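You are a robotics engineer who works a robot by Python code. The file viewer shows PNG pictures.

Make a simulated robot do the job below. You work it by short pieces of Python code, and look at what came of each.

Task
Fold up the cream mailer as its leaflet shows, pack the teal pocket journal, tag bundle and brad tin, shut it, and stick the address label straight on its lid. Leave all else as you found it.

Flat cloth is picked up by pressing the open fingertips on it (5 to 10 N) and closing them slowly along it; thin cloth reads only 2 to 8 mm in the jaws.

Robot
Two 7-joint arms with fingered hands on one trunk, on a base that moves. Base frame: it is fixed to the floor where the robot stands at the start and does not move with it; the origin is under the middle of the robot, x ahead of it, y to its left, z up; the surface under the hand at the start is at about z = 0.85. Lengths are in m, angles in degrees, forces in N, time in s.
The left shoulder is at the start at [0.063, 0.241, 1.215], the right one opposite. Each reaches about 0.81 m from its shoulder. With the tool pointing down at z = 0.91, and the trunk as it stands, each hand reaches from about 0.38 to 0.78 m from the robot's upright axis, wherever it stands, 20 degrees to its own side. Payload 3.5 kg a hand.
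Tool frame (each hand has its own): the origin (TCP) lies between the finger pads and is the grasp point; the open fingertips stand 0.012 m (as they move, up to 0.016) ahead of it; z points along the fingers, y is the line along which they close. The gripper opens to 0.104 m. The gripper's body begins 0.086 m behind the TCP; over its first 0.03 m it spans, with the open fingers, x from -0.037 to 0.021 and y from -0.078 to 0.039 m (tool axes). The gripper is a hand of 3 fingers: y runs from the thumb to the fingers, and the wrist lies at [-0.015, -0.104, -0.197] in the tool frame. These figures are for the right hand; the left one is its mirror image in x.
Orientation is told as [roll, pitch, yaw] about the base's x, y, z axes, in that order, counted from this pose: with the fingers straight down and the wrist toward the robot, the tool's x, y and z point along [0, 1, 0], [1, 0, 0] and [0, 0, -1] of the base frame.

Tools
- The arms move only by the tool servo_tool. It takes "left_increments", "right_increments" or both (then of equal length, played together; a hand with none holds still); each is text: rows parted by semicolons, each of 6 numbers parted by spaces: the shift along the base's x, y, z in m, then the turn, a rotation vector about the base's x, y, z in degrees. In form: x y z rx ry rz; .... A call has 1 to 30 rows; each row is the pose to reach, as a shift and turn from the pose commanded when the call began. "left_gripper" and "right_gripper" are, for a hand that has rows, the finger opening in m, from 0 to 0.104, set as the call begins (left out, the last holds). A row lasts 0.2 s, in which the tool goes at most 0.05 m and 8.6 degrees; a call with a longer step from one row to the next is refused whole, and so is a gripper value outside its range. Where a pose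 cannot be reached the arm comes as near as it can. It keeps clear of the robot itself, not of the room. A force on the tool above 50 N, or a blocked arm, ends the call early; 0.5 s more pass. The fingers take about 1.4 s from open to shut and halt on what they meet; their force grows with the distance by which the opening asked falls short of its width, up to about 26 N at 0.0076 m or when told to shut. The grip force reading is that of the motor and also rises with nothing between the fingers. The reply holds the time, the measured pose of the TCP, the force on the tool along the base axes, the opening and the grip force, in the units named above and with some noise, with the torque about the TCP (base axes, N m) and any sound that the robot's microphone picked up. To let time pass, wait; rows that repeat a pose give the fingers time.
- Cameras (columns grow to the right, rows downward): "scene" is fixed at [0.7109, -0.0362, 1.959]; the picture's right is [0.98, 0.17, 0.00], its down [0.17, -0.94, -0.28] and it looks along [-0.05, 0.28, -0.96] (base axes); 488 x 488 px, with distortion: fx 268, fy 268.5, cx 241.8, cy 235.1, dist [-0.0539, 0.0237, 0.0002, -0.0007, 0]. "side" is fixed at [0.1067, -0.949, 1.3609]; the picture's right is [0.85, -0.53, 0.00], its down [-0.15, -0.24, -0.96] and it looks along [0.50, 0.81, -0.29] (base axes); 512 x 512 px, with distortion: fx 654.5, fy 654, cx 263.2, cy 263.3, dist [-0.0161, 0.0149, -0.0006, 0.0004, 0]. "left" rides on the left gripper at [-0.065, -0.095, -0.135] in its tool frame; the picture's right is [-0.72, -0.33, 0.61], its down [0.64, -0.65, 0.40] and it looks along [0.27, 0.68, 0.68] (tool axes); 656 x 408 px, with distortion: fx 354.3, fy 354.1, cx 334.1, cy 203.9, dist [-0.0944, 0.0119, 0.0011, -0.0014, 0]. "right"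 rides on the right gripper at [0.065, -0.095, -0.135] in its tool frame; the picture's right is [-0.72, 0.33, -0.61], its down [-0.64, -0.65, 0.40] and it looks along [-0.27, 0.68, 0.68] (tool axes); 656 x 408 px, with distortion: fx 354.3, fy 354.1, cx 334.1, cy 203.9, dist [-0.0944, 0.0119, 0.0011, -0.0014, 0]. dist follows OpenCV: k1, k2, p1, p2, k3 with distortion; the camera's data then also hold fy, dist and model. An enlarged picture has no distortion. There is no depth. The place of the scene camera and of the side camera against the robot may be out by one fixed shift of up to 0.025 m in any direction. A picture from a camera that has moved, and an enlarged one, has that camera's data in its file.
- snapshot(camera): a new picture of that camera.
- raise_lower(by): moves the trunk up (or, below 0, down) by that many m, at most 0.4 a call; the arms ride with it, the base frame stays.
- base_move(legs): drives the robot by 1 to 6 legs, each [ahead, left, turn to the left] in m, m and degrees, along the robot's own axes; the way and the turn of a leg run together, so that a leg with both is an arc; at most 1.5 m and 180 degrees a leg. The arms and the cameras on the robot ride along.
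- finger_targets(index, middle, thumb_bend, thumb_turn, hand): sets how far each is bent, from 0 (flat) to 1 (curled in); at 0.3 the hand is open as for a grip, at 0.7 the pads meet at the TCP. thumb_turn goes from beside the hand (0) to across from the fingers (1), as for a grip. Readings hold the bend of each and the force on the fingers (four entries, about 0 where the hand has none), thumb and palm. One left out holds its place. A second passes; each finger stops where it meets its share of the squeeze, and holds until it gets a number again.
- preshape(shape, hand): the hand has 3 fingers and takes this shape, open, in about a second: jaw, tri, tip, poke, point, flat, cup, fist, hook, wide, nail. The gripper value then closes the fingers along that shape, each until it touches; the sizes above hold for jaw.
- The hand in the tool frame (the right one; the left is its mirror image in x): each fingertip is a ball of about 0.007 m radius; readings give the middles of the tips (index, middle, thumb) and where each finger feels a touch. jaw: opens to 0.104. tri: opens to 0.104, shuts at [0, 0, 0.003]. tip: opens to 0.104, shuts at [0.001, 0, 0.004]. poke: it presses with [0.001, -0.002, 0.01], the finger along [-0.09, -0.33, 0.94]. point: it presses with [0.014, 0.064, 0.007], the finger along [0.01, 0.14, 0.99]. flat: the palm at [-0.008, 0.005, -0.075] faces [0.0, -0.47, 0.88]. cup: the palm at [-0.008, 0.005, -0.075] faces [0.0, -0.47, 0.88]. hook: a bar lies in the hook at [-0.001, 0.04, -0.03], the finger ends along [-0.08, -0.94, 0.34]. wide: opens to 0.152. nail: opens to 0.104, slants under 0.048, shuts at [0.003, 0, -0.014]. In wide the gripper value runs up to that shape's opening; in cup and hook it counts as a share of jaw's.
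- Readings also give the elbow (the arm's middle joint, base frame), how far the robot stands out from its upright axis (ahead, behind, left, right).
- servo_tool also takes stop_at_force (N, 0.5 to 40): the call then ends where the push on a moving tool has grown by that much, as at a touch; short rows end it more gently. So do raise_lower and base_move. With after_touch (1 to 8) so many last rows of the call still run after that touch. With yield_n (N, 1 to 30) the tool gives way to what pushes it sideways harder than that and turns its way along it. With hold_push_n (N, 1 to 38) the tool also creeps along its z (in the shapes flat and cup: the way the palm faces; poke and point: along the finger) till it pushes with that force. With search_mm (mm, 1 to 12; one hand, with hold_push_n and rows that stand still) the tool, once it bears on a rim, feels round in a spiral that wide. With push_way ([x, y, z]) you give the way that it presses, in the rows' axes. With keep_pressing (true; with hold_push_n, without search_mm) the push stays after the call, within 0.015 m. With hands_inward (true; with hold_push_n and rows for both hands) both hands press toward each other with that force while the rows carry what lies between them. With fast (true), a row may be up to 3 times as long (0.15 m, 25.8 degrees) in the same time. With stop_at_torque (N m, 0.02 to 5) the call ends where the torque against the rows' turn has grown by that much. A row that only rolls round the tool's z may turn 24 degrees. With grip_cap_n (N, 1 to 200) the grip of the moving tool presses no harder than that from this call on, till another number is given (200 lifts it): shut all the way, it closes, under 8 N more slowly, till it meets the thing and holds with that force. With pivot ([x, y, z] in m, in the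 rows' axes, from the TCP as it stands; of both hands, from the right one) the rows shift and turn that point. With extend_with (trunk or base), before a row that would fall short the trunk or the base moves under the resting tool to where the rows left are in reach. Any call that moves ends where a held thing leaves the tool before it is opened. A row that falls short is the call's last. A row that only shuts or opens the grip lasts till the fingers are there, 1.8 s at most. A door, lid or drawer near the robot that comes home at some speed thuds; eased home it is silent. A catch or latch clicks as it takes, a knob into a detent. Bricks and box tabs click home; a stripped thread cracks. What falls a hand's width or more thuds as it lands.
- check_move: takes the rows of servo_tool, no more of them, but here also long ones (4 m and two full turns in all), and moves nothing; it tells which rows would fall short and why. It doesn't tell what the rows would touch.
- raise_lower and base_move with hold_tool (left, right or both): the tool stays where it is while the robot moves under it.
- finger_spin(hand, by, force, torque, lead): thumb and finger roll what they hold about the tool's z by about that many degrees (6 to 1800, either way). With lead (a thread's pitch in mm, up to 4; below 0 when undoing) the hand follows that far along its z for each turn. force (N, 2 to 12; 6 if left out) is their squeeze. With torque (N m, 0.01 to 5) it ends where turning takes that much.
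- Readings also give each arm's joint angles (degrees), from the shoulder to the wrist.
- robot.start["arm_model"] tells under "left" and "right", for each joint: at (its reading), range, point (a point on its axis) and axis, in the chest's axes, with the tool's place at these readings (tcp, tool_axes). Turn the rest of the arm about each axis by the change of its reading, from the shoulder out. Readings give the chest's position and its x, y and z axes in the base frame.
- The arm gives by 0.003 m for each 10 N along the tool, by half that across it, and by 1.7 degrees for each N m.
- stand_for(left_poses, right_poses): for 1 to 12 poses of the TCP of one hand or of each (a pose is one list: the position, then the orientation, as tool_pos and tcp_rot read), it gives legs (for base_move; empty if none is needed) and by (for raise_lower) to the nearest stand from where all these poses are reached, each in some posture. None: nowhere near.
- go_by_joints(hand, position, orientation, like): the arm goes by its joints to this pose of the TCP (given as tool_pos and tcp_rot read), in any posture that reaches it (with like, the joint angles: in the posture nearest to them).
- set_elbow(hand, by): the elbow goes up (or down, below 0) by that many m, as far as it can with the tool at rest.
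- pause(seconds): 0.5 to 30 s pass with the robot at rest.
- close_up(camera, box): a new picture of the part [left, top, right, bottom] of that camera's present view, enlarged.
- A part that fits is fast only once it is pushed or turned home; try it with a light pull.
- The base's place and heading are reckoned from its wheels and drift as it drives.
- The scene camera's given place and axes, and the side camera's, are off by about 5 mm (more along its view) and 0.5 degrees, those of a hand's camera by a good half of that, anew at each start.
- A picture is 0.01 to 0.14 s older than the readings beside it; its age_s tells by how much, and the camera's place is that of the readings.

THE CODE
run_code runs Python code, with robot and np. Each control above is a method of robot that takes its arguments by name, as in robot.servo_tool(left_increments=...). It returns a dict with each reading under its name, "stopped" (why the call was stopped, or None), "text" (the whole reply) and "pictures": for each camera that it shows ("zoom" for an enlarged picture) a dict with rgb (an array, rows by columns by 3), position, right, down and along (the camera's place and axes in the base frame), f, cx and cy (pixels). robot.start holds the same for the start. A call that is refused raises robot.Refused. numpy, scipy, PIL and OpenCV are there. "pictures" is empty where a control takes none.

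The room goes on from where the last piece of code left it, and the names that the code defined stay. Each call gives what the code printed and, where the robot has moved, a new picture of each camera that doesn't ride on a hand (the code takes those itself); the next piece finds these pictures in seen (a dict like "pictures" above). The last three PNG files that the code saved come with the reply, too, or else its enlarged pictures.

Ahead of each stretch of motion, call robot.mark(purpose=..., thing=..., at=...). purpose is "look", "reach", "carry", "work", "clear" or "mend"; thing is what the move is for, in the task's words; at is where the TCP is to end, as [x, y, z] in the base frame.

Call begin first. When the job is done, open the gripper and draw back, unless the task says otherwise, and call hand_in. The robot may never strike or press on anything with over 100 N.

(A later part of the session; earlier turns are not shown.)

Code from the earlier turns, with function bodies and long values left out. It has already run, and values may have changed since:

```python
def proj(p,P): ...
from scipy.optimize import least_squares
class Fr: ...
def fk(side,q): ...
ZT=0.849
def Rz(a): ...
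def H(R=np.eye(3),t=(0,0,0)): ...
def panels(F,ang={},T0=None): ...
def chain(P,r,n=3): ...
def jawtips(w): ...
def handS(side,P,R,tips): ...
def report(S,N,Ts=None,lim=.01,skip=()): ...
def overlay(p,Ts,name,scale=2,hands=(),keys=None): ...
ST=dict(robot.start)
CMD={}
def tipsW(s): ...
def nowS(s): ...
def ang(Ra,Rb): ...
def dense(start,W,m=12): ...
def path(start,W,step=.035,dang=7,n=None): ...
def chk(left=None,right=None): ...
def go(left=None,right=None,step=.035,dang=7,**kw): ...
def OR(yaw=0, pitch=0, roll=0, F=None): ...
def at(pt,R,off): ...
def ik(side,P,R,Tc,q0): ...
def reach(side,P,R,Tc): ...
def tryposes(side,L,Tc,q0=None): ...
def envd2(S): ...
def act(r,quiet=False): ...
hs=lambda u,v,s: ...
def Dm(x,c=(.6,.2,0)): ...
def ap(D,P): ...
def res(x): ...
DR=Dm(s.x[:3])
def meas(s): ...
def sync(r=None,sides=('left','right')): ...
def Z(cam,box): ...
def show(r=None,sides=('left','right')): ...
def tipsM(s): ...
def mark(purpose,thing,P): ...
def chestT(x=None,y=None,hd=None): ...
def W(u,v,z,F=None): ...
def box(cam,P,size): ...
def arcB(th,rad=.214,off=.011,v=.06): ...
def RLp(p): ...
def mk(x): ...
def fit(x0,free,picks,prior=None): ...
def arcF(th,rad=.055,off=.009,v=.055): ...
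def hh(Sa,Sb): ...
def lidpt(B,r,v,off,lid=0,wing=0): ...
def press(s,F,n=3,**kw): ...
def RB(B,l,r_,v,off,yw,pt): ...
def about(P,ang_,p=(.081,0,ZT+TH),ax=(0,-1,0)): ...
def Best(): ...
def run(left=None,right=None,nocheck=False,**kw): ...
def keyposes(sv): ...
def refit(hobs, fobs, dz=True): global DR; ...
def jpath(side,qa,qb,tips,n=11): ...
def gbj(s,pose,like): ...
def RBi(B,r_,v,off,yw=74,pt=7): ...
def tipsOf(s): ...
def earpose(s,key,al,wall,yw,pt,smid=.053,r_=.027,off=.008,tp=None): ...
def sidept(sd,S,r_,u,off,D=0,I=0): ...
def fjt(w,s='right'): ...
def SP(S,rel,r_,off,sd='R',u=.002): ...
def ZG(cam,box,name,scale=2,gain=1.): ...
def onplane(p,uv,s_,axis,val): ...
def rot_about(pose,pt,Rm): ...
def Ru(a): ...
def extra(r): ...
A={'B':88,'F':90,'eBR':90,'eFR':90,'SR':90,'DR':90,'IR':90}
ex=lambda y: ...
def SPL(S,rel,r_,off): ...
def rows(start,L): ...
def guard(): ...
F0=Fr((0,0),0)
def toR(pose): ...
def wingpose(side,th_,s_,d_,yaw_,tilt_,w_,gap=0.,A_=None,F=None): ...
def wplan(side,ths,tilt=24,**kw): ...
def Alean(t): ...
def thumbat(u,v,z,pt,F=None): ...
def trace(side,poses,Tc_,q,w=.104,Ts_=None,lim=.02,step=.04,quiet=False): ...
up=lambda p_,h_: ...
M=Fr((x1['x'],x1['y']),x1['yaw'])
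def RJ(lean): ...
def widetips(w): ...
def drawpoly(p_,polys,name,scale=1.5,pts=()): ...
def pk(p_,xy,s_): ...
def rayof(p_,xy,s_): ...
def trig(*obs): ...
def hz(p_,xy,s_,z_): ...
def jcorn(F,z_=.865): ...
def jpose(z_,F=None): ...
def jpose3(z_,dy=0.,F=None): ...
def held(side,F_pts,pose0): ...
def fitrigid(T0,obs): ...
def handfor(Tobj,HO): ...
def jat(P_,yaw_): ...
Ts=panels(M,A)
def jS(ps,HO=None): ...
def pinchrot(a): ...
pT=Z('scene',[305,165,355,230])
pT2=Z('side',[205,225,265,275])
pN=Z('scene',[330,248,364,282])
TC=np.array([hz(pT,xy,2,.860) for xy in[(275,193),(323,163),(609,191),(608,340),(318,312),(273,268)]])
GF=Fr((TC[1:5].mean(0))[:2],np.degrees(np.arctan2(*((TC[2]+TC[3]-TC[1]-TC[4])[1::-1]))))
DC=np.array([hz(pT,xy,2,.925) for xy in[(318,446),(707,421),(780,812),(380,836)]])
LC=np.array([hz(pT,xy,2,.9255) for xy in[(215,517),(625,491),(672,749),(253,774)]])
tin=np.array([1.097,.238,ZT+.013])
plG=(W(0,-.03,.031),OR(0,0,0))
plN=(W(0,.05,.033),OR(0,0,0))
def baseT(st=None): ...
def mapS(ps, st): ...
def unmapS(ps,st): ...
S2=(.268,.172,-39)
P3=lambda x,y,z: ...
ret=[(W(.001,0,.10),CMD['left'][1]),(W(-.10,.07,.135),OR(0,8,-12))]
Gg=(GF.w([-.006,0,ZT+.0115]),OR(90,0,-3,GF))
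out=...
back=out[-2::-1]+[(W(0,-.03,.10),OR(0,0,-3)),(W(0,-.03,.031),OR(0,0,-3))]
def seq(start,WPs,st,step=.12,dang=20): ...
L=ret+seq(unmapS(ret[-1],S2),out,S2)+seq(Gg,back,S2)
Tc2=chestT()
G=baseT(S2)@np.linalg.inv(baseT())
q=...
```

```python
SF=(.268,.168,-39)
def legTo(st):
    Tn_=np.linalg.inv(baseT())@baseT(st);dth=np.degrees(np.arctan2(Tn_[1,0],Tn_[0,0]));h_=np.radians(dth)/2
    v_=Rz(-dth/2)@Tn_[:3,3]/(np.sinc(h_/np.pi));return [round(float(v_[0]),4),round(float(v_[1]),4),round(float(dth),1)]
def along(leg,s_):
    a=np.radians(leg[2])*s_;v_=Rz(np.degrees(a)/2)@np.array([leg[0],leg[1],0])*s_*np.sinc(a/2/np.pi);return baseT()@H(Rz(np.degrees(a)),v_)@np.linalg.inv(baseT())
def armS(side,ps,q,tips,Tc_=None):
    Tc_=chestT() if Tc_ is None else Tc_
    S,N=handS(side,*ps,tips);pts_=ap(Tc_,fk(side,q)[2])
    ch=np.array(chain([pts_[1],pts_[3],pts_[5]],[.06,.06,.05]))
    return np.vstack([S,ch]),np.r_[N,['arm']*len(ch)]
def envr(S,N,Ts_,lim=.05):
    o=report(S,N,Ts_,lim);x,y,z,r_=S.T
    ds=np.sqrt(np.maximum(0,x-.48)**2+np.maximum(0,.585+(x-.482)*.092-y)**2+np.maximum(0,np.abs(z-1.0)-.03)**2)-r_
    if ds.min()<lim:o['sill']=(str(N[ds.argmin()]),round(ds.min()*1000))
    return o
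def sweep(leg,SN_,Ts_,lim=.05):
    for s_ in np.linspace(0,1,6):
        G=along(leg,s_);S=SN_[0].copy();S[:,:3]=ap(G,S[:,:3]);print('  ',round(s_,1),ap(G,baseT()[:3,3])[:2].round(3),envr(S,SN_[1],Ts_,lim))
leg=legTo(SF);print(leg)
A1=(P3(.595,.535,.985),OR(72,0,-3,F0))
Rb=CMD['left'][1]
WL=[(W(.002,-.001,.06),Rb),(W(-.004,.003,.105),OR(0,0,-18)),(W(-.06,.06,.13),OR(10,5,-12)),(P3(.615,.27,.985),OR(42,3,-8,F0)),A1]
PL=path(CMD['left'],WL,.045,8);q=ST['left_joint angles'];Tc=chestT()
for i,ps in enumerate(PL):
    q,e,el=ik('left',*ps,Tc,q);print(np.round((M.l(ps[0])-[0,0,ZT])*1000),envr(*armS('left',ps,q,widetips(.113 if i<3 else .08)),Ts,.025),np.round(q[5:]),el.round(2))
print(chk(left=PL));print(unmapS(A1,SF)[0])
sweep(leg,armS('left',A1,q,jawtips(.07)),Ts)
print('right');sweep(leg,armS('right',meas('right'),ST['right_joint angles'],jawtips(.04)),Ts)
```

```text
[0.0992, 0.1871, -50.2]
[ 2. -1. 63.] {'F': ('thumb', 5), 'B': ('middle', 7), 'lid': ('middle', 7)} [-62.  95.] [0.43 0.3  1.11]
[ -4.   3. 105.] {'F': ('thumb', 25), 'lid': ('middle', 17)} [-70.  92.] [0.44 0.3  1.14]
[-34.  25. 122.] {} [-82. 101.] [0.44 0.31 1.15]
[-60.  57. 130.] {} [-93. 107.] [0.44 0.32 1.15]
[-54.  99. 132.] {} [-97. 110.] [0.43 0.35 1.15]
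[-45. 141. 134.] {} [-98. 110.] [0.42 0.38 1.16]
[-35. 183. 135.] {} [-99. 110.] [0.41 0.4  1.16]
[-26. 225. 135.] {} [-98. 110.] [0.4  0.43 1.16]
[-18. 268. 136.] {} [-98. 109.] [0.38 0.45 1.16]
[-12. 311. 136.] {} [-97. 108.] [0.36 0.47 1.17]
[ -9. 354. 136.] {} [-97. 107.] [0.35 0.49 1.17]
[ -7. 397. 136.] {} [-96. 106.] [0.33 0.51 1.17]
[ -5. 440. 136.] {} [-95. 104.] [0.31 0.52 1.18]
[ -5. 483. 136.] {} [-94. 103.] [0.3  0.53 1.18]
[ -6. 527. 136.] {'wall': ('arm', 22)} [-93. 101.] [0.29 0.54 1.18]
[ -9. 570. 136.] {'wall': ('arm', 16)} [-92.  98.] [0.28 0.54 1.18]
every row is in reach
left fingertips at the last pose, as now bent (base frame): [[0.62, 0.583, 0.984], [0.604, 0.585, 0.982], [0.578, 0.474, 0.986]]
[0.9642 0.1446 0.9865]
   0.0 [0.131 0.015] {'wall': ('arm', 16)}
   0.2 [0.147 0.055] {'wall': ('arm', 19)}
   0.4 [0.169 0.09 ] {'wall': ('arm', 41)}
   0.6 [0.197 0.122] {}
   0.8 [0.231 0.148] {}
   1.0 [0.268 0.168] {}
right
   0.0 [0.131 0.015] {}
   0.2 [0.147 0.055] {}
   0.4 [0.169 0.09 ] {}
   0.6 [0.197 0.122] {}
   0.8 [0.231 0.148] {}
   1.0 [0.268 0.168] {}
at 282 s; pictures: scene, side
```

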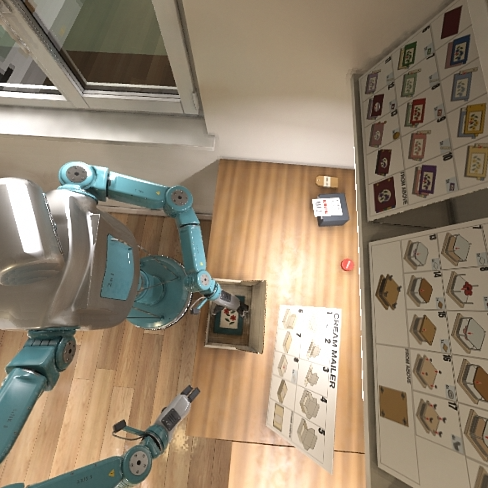

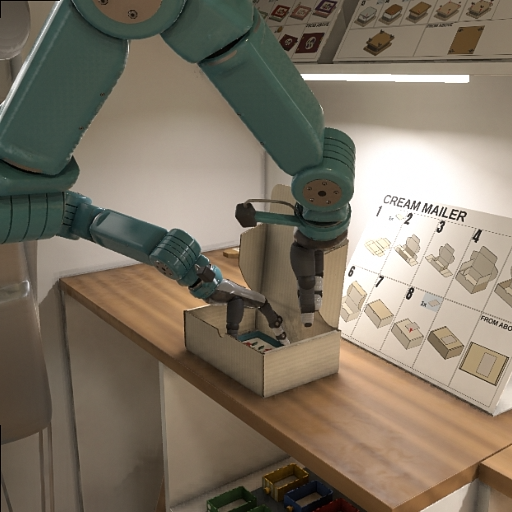

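```python
SF=(.268,.18,-35)
leg=legTo(SF);print(leg)
A1=(P3(.65,.52,.98),OR(72,0,-3,F0))
WL=[(W(.002,-.001,.06),Rb),(W(-.004,.003,.105),OR(0,0,-18)),(W(-.06,.06,.13),OR(10,5,-12)),(P3(.635,.27,.982),OR(42,3,-8,F0)),A1]
PL=path(CMD['left'],WL,.045,8);q=ST['left_joint angles'];Tc=chestT()
for i,ps in enumerate(PL):
    q,e,el=ik('left',*ps,Tc,q)
    if i>1: print(np.round((M.l(ps[0])-[0,0,ZT])*1000),envr(*armS('left',ps,q,widetips(.113 if i<3 else .08)),Ts,.035),el.round(2))
B1=unmapS(A1,SF);print(B1[0])
sweep(leg,armS('left',A1,q,jawtips(.07)),Ts,.08)
Gg=(GF.w([-.006,0,ZT+.0115]),OR(90,0,-3,GF))
Gpre=(Gg[0]+[-.003,-.004,.035],Gg[1])
out=[(P3(1.02,.36,.985),OR(52,0,-3,F0)),(P3(1.0,.52,.975),OR(82,0,-3,F0)),(Gg[0]+[0,-.012,.095],Gg[1]),Gpre,Gg]
Tc2=chestT(*SF)
for ps in path(B1,out,.045,8):
    q,e,el=ik('left',*ps,Tc2,q);print(ps[0].round(3),np.round(q),round(e,3),el.round(2),reach('left',*ps,Tc2)[0],envr(*armS('left',ps,q,jawtips(.066),Tc2),Ts,.04))
print(chk(left=path(CMD['left'],WL,.1,15)+seq(B1,out,SF,.06,12)))
```

```text
[0.1026, 0.1946, -46.2]
[-32.  23. 121.] {} [0.44 0.31 1.15]
[-59.  54. 130.] {} [0.44 0.32 1.15]
[-54.  95. 131.] {'wL': ('index', 25)} [0.43 0.35 1.15]
[-42. 136. 132.] {} [0.42 0.37 1.16]
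[-29. 176. 132.] {} [0.41 0.4  1.16]
[-16. 216. 133.] {} [0.4  0.42 1.16]
[ -4. 257. 133.] {} [0.39 0.44 1.16]
[  6. 298. 133.] {} [0.38 0.46 1.17]
[ 14. 340. 133.] {} [0.36 0.48 1.17]
[ 21. 382. 133.] {} [0.35 0.49 1.17]
[ 28. 424. 133.] {} [0.34 0.5  1.17]
[ 35. 465. 132.] {} [0.33 0.5  1.18]
[ 40. 508. 132.] {} [0.33 0.51 1.18]
[ 45. 550. 131.] {} [0.33 0.51 1.18]
[0.9914 0.1552 0.9815]
   0.0 [0.131 0.015] {'wall': ('arm', 50)}
   0.2 [0.147 0.056] {'wall': ('arm', 56)}
   0.4 [0.169 0.094] {'wall': ('arm', 76)}
   0.6 [0.198 0.128] {'disp': ('index', 59)}
   0.8 [0.231 0.157] {}
   1.0 [0.268 0.18 ] {'leaflet': ('cam', 43)}
[1.002 0.196 0.983] [ 89.  52. -83.  82.  48. -91.  97.] 0.0 [0.76 0.4  1.18] 0.476 {}
[1.01  0.238 0.984] [ 88.  56. -83.  82.  48. -92.  98.] 0.0 [0.75 0.43 1.19] 0.476 {}
[1.016 0.28  0.985] [ 88.  60. -83.  82.  49. -92.  99.] 0.0 [0.74 0.45 1.19] 0.476 {}
[1.019 0.323 0.985] [ 88.  64. -82.  82.  49. -92. 100.] 0.0 [0.74 0.47 1.19] 0.477 {}
[1.02  0.365 0.985] [ 87.  68. -82.  81.  50. -93. 101.] 0.0 [0.73 0.48 1.19] 0.48 {}
[1.018 0.405 0.984] [ 87.  70. -82.  79.  50. -94. 104.] 0.0 [0.72 0.5  1.19] 0.485 {}
[1.013 0.446 0.982] [ 86.  73. -82.  77.  51. -95. 107.] 0.0 [0.71 0.51 1.19] 0.491 {}
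[1.006 0.487 0.978] [ 85.  76. -82.  74.  52. -96. 109.] 0.0 [0.71 0.52 1.19] 0.499 {}
[0.999 0.526 0.974] [ 84.  77. -82.  70.  53. -96. 111.] 0.0 [0.7  0.53 1.19] 0.509 {'disp': ('thumb', 38)}
[0.989 0.567 0.967] [ 83.  80. -82.  66.  55. -94. 112.] 0.0 [0.69 0.54 1.2 ] 0.517 {'disp': ('thumb', 32)}
[0.981 0.593 0.945] [ 80.  80. -83.  62.  57. -91. 115.] 0.0 [0.69 0.54 1.19] 0.527 {'wall': ('middle', 22), 'disp': ('thumb', 33)}
[0.979 0.598 0.903] [ 75.  78. -86.  59.  59. -85. 117.] 0.0 [0.7  0.53 1.18] 0.534 {'wall': ('middle', 18), 'disp': ('thumb', 22)}
[0.982 0.602 0.86 ] [ 70.  74. -88.  51.  62. -78. 117.] 0.0 [0.7  0.52 1.16] 0.548 {'wall': ('middle', 14), 'table': ('middle', 0), 'disp': ('thumb', 22)}
every row is in reach
left fingertips at the last pose, as now bent (base frame): [[0.284, 0.861, 0.858], [0.276, 0.847, 0.856], [0.371, 0.781, 0.86]]
at 282 s; pictures: scene, side
```

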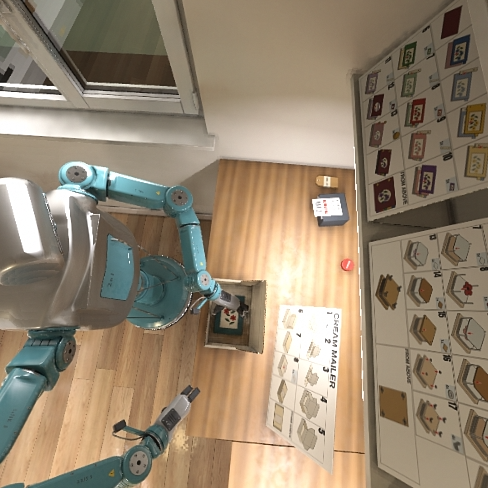

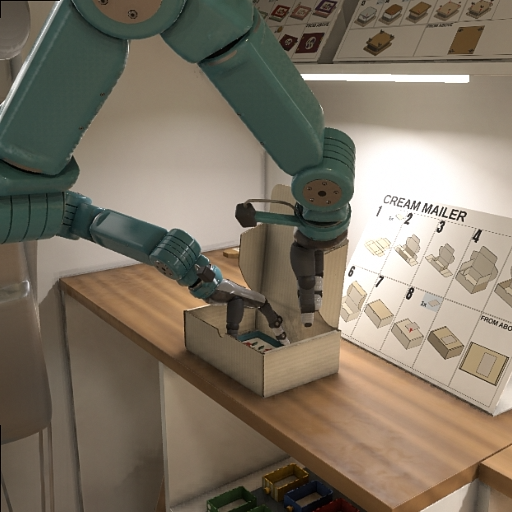

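```python
SF=(.262,.18,-33)
mark('clear','teal pocket journal',W(-.06,.06,.13))
r=run(left=[CMD['left']],lg=.114,grip_cap_n=200)
print(tipsM('left'))
WL=[(W(.002,-.001,.06),Rb),(W(-.004,.003,.105),OR(0,0,-18)),(W(-.06,.06,.13),OR(10,5,-12)),(P3(.635,.27,.982),OR(42,3,-8,F0)),A1]
PL=path(CMD['left'],WL,.045,8)
r=run(left=path(CMD['left'],[PL[0]],.016)+PL[1:2],quiet=True)
mark('reach','tag bundle',Gg[0])
r=run(left=PL[2:],lg=.066)
pS=Z('scene',[190,265,280,355]);overlay(pS,panels(M,A),'a.png',2,keys=['F','B','SL','SR'])
print(ST['left_fingertips'])
```

```text
t 284.0 stopped: None
   left_mean force [0.36, 0.21, -0.05]
   right_mean force [-0.07, -0.22, 0.05]
  left uvz [ 2.1 -0.6 19.2] F [0.0, 0.4, -0.7] w 0.1116 ff [0.0, 0.0, 0.1, 0.1, 0.0, 0.1] el [0.42 0.3  1.08] err [ 0.9  1.6 -1.1] 0.0
  right uvz [-104.3 -255.4  196.5] F [0.1, -0.1, 0.8] w 0.0404 ff [0.1, 0.0, 0.0, 0.0, 0.1, 0.0] el [ 0.31 -0.41  1.43] err [ 0.6 -0.4 -1.1] 0.1
[[ 61.4  -6.6  20.8]
 [ 65.7  10.2  13.8]
 [-61.7  -0.8  19.9]]
t 288.6 stopped: None
  left uvz [ 45.2 550.9 133.1] F [0.3, -0.6, -0.1] w 0.066 ff [0.0, 0.0, 0.0, 0.0, 0.0, 0.0] el [0.33 0.5  1.18] err [0.3 1.3 2.1] 0.3
  right uvz [-104.5 -255.6  196.5] F [0.4, 0.1, 0.9] w 0.0404 ff [0.0, 0.1, 0.0, 0.1, 0.0, 0.1] el [ 0.31 -0.41  1.43] err [ 0.5 -0.6 -1.1] 0.0
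[[-0.0068, 0.0402, 0.0048], [0.0108, 0.0405, 0.0039], [0.0004, -0.0407, 0.0026]]
at 289 s; pictures: scene, side, a.png
```

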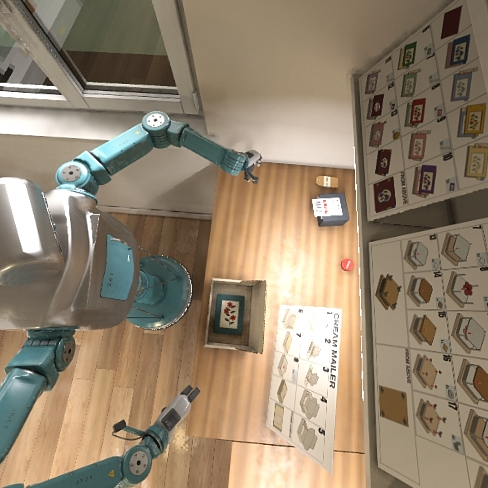

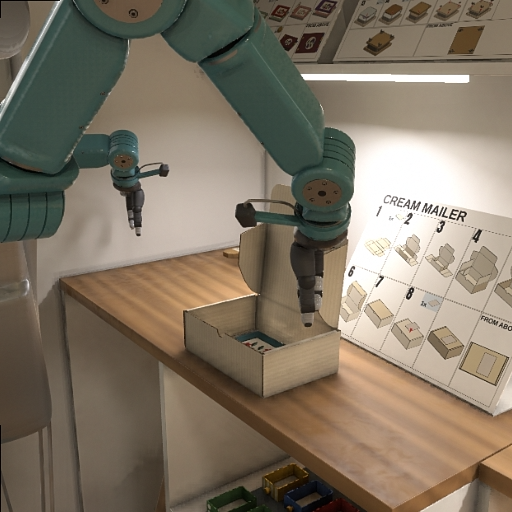

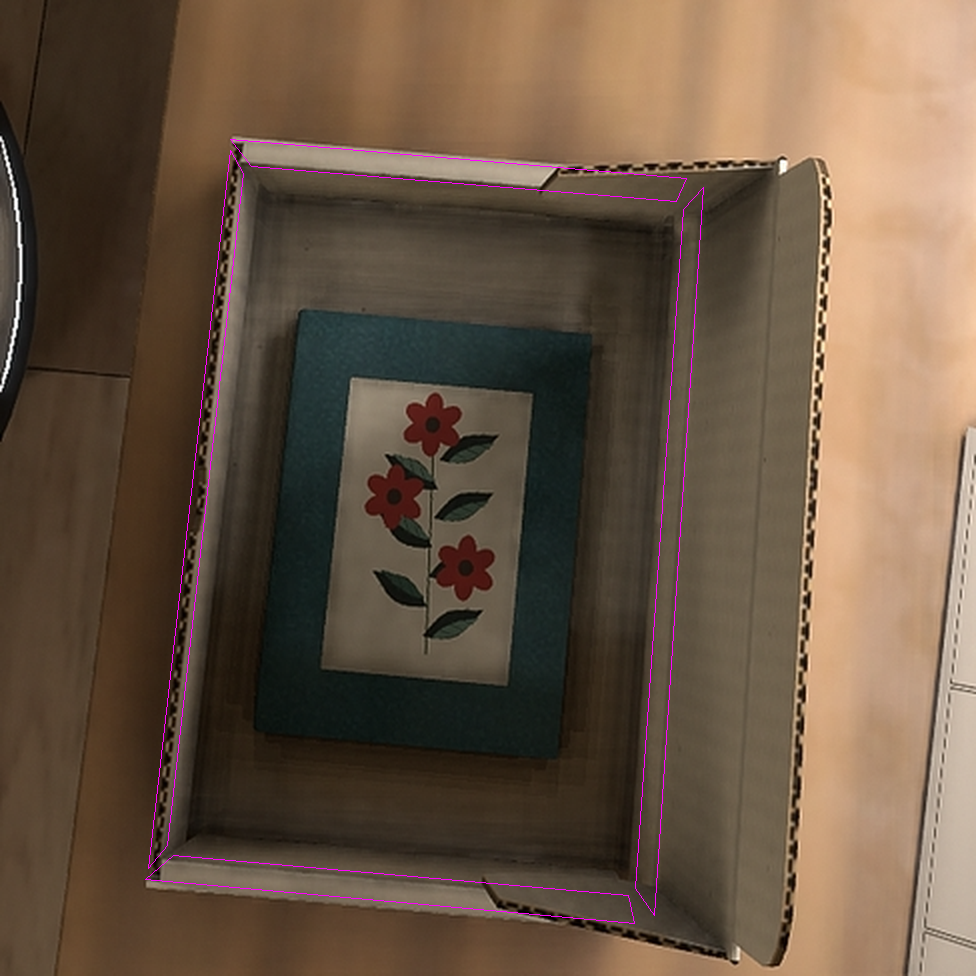

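```python
leg=legTo(SF);print(leg)
sweep(leg,armS('left',meas('left'),ST['left_joint angles'],jawtips(.07)),Ts,.06)
r=act(robot.base_move(legs=[leg]));sync()
print(ST['robot x, y, heading'],baseT()[:2,3],extra(r))
print(meas('left')[0],meas('right')[0])
pL=Z('left',[0,0,656,408]);drawpoly(pL,[DC,LC,TC],'a.png',1.5,pts=[[1.096,.238,.865]])
pS=Z('scene',[290,240,360,310]);drawpoly(pS,[],'b.png',2,pts=tipsW('left'))
pD=Z('side',[250,150,400,300]);drawpoly(pD,[],'c.png',2,pts=tipsW('left'))
```

```text
[0.0997, 0.1912, -44.2]
   0.0 [0.131 0.015] {'wall': ('arm', 52)}
   0.2 [0.147 0.056] {'wall': ('arm', 56)}
   0.4 [0.168 0.093] {}
   0.6 [0.195 0.127] {}
   0.8 [0.226 0.156] {}
   1.0 [0.262 0.18 ] {'leaflet': ('cam', 54)}
t 291.3 stopped: None
  left uvz [343.  189.6 133. ] F [0.5, -0.1, 0.1] w 0.066 ff [0.0, 0.0, 0.1, 0.1, 0.1, 0.1] el [0.73 0.4  1.18] err [ 330.  -331.1    2. ] 43.2
  right uvz [-317.4 -291.9  195.8] F [0.5, 0.3, -0.4] w 0.0404 ff [0.0, 0.1, 0.1, 0.0, 0.0, 0.1] el [ 0.1  -0.25  1.43] err [-208.2  -56.3   -1.8] 43.4
[0.2574, 0.1793, -32.7] [0.2587 0.1826] []
[0.98   0.1889 0.982 ] [ 0.3666 -0.3513  1.0448]
at 291 s; pictures: scene, side, a.png, b.png, c.png
```

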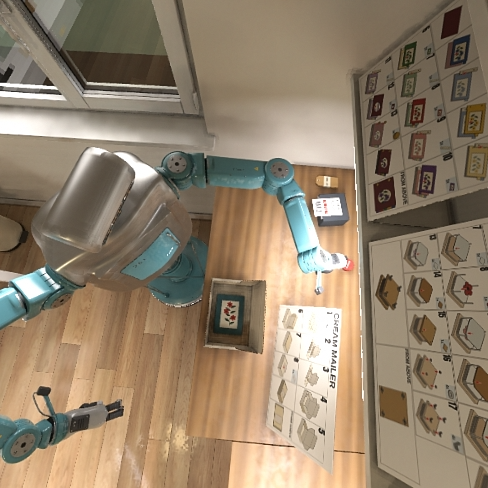

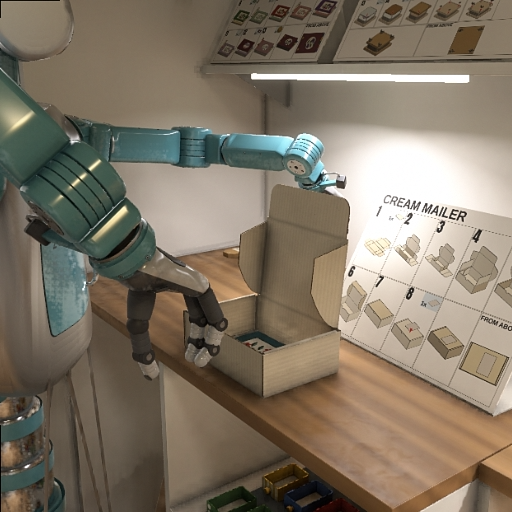

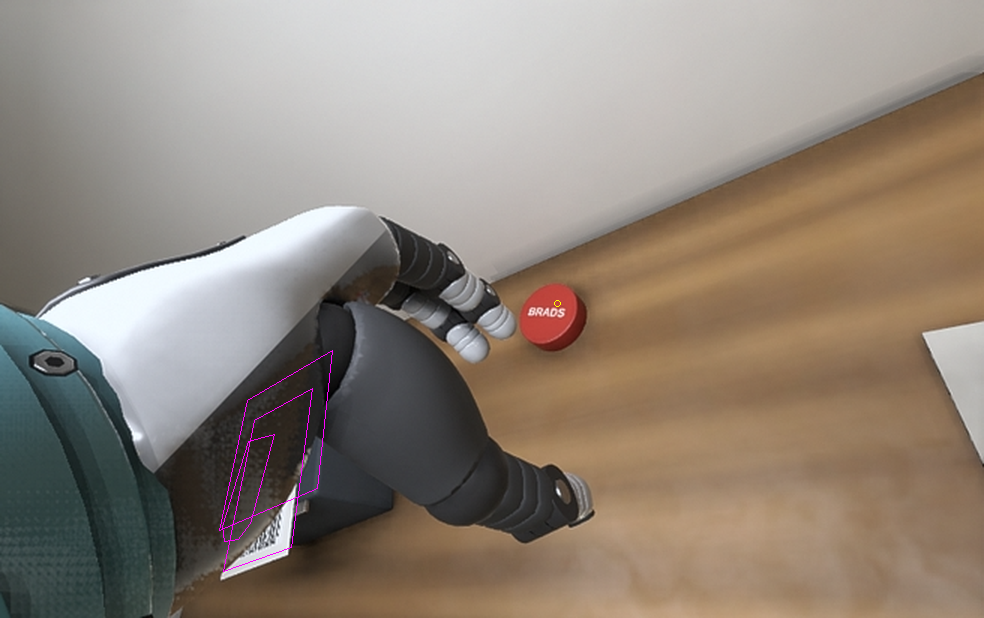

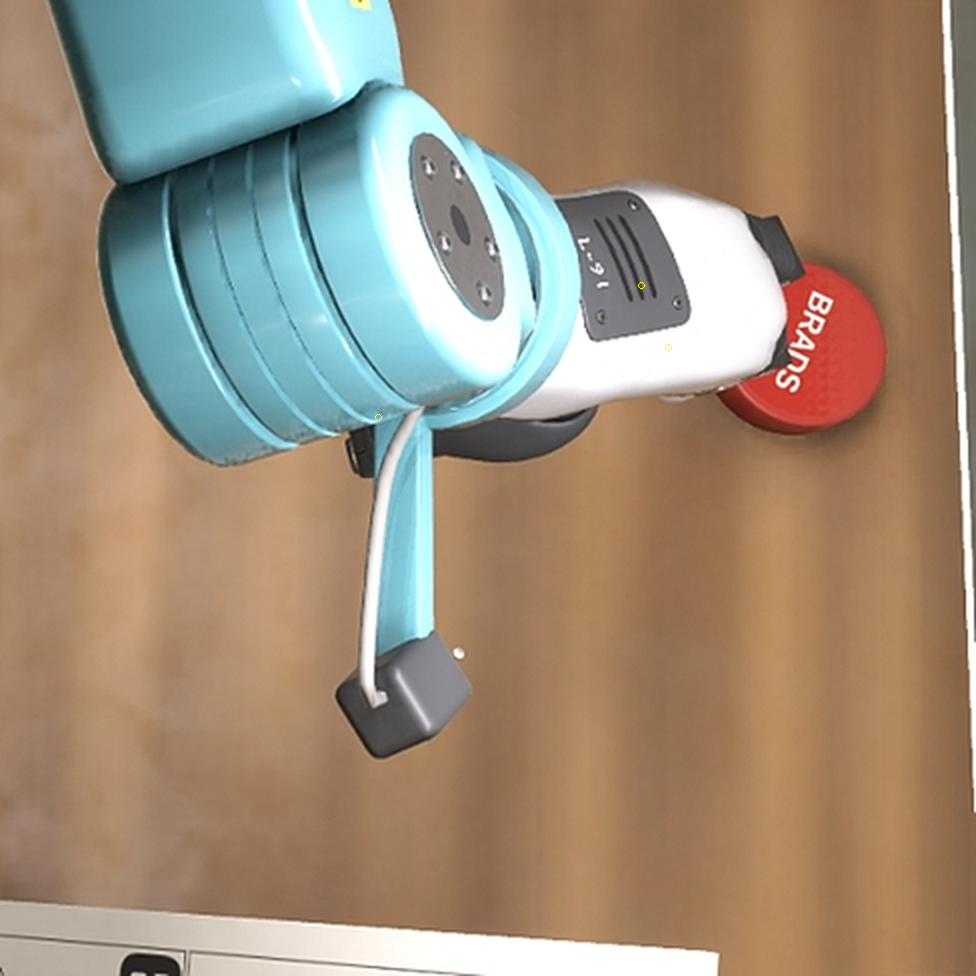

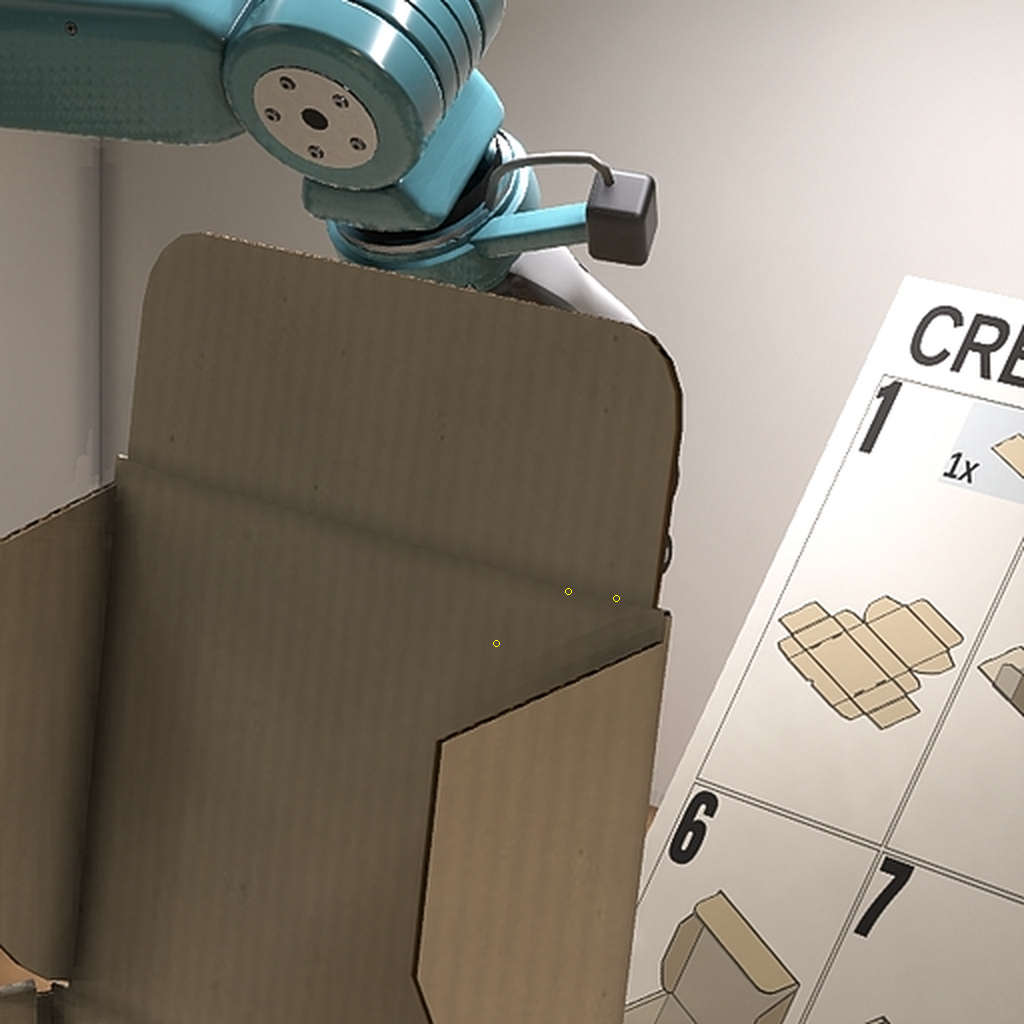

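```python
pa=Z('left',[330,170,410,250]);drawpoly(pa,[[[1.096+.025*np.cos(t),.238+.025*np.sin(t),.865] for t in np.linspace(0,6.28,30)]],'a.png',1.5,pts=[[1.096,.238,.865]])
pb=Z('left',[135,300,275,400]);drawpoly(pb,[LC],'b.png',1.5)
pc=Z('side',[110,270,240,400]);drawpoly(pc,[],'c.png',2,pts=tipsW('right'))
print((proj(pa,np.array([[1.096,.238,.865]]))+.5)*1.5-.5,(proj(pb,LC)+.5)*1.5-.5,(proj(pc,tipsW('right'))+.5)*2-.5)
```

```text
[[550.1062 221.7622]] [[  84.0437  560.3157]
 [ 212.2094  -74.3862]
 [ 456.809  -210.8648]
 [ 369.0441  459.2033]] [[699.6999 670.5304]
 [767.9526 713.9286]
 [392.3565 797.7347]]
at 291 s; pictures: a.png, b.png, c.png
```

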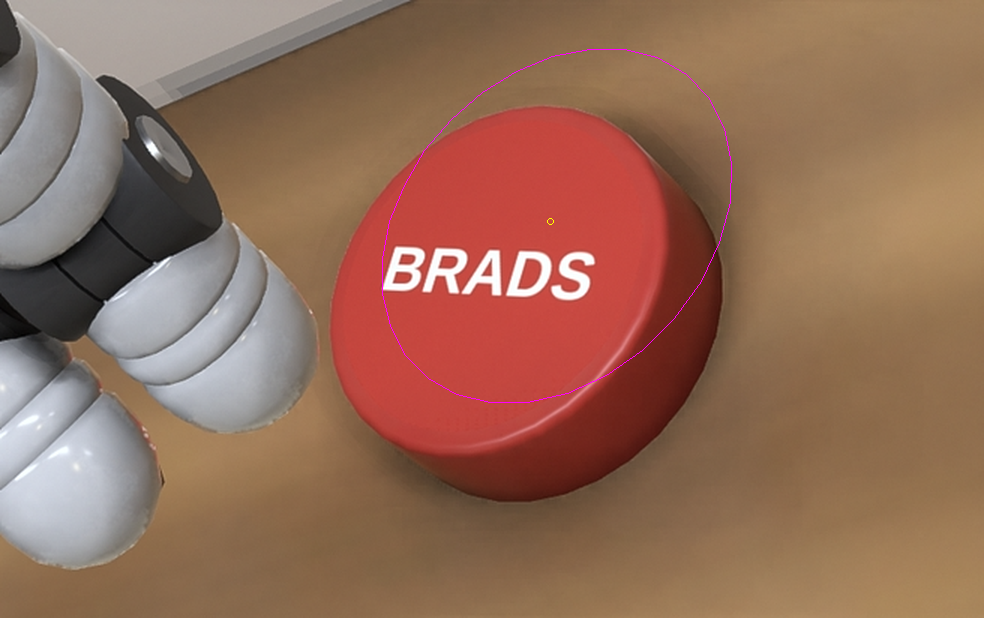

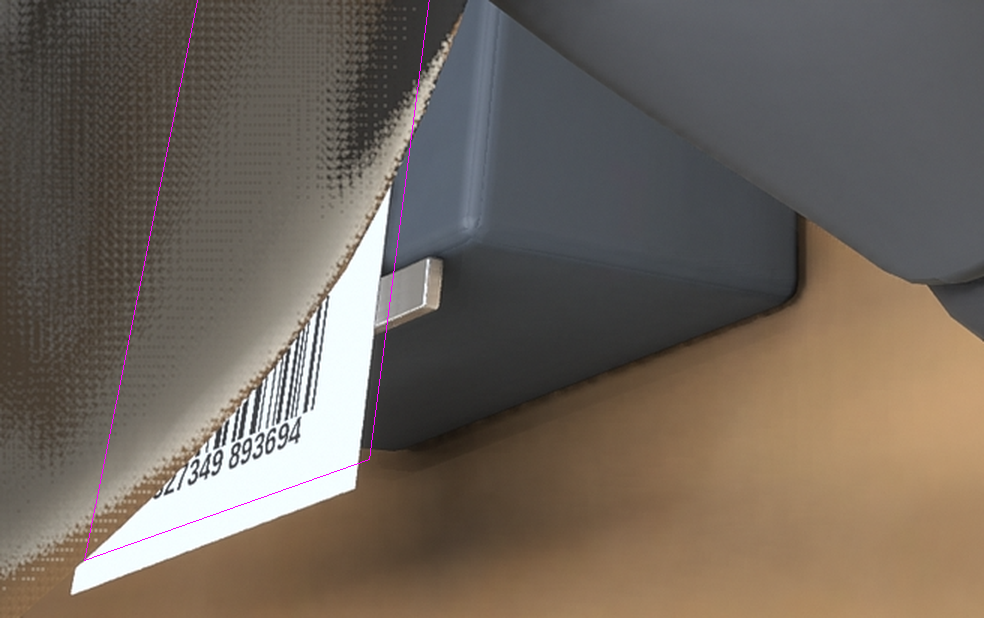

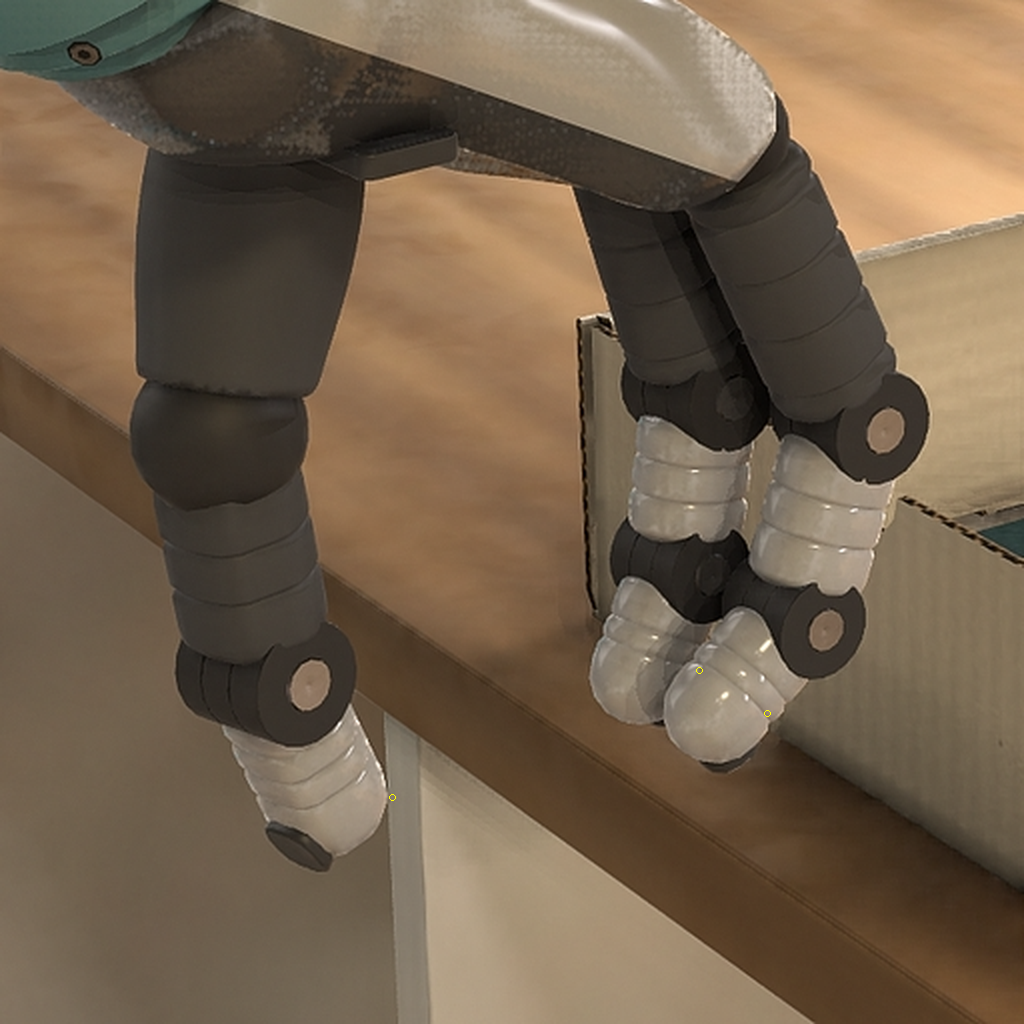

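```python
def drift(hobs=(),fobs=(),apply=True):
    # hobs: (hand picture, px, scale, true point); fobs: (fixed picture, px, scale, believed point)
    global DR
    c=baseT()[:3,3]
    def Tz(z): return H(Rz(z[2]),c+[z[0]/1000,z[1]/1000,0])@H(np.eye(3),-c)
    def f_(z):
        T_=Tz(z);r_=[]
        for p_,xy,s_,X in hobs:
            o,d_=rayof(p_,xy,s_);o=ap(T_,o);d_=T_[:3,:3]@d_;r_+=list(np.cross(np.array(X)-o,d_)*1000)
        for p_,xy,s_,X in fobs:
            o,d_=rayof(p_,xy,s_);r_+=list(np.cross(ap(T_,X)-o,d_)*1000)
        return np.r_[r_,z[0]*.1,z[1]*.1,z[2]*1.]
    s=least_squares(f_,np.zeros(3));print('drift mm,mm,deg',s.x.round(2),'res',np.linalg.norm(f_(s.x)[:-3].reshape(-1,3),axis=1).round(1))
    if apply: DR=Tz(s.x)@DR;sync()
tw=tipsW('right')
drift([(pa,(498,278),1.5,(1.096,.238,.865)),(pb,(71,595),1.5,LC[0]),(pb,(356,489),1.5,LC[3])],[(pc,(640,674),2,tw[0]),(pc,(716,714),2,tw[1]),(pc,(325,797),2,tw[2])])
print(baseT()[:2,3],meas('left')[0])
Gg=(GF.w([-.006,0,ZT+.0115]),OR(90,0,-3,GF))
Gpre=(Gg[0]+[-.002,-.004,.03],Gg[1])
out=[(P3(1.02,.36,.985),OR(54,0,-3,F0)),(P3(1.0,.52,.975),OR(82,0,-3,F0)),(Gg[0]+[0,-.012,.095],Gg[1]),Gpre]
PL=path(CMD['left'],out,.04,8);Tc=chestT();q=ST['left_joint angles']
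for ps in PL+[Gg]:
    q,e,el=ik('left',*ps,Tc,q);print(ps[0].round(3),round(e,3),el.round(2),reach('left',*ps,Tc)[0],envr(*armS('left',ps,q,jawtips(.066)),Ts,.05))
print(chk(left=PL+[Gg]))
```

```text
drift mm,mm,deg [ 1.77  6.37 -0.91] res [3.2 1.8 1.8 0.9 0.8 0.7]
[0.2605 0.189 ] [0.9818 0.1838 0.982 ]
[0.995 0.219 0.983] 0.0 [0.74 0.42 1.18] 0.482 {}
[1.006 0.255 0.984] 0.0 [0.74 0.43 1.18] 0.487 {}
[1.014 0.292 0.985] 0.0 [0.73 0.44 1.18] 0.492 {}
[1.019 0.329 0.985] 0.0 [0.73 0.46 1.19] 0.497 {}
[1.02  0.366 0.985] 0.0 [0.72 0.47 1.19] 0.5 {'disp': ('middle', 48)}
[1.018 0.404 0.984] 0.0 [0.72 0.48 1.19] 0.504 {'disp': ('middle', 48)}
[1.013 0.441 0.982] 0.0 [0.71 0.5  1.19] 0.508 {'disp': ('middle', 46)}
[1.007 0.478 0.979] 0.0 [0.7  0.51 1.19] 0.514 {'disp': ('middle', 43)}
[1.001 0.515 0.976] 0.0 [0.7  0.52 1.19] 0.521 {'disp': ('thumb', 40)}
[0.993 0.551 0.97 ] 0.0 [0.69 0.53 1.19] 0.528 {'disp': ('thumb', 34)}
[0.983 0.585 0.96 ] 0.0 [0.69 0.53 1.19] 0.536 {'wall': ('middle', 30), 'disp': ('thumb', 35)}
[0.98  0.596 0.928] 0.0 [0.69 0.53 1.18] 0.543 {'wall': ('middle', 19), 'disp': ('thumb', 27)}
[0.98  0.598 0.89 ] 0.0 [0.69 0.52 1.16] 0.55 {'wall': ('middle', 17), 'table': ('middle', 30), 'disp': ('thumb', 21)}
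[0.982 0.602 0.86 ] 0.0 [0.7  0.51 1.15] 0.561 {'wall': ('middle', 14), 'table': ('middle', 0), 'disp': ('thumb', 22)}
every row is in reach
left fingertips at the last pose, as now bent (base frame): [[0.979, 0.641, 0.858], [0.962, 0.639, 0.857], [0.979, 0.559, 0.859]]
at 291 s; pictures: scene, side
```

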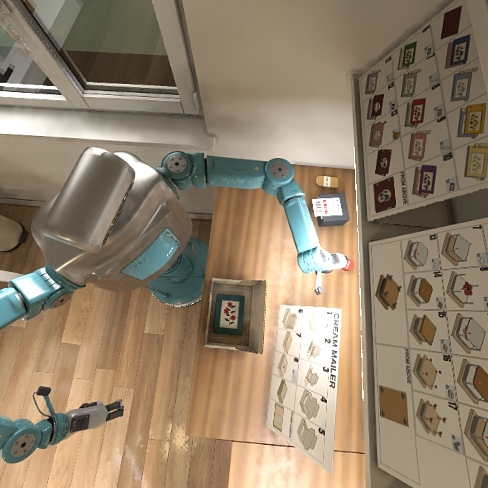

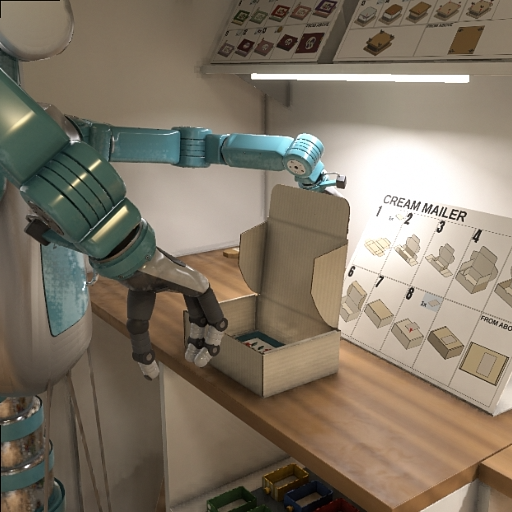

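```python
mark('reach','tag bundle',Gg[0])
r=run(left=PL)
tw=tipsW('left');print(np.round((GF.l(tw)-[0,0,ZT])*1000,1))
pT=Z('scene',[305,160,355,215]);drawpoly(pT,[TC],'a.png',2,pts=tw)
pT2=Z('side',[195,215,265,275]);drawpoly(pT2,[TC],'b.png',2,pts=tw)
pL=Z('left',[230,140,560,408]);drawpoly(pL,[TC],'c.png',1.5,pts=tw)
```

```text
t 294.4 stopped: None
  left uvz [382.2 599.6  41.7] F [-1.2, -0.2, 0.2] w 0.066 ff [0.1, 0.0, 0.1, 0.0, 0.1, 0.0] el [0.69 0.51 1.16] err [1.5 2.4 0.2] 0.1
  right uvz [-324.1 -286.5  195.7] F [0.1, 0.7, -0.1] w 0.0404 ff [0.0, 0.0, 0.0, 0.0, 0.1, 0.0] el [ 0.1  -0.26  1.43] err [-0.4  0.  -0.1] 0.0
[[  0.4  38.6  37.3]
 [-17.2  38.9  37.2]
 [ -6.8 -42.3  39.1]]
at 294 s; pictures: scene, side, a.png, b.png, c.png
```

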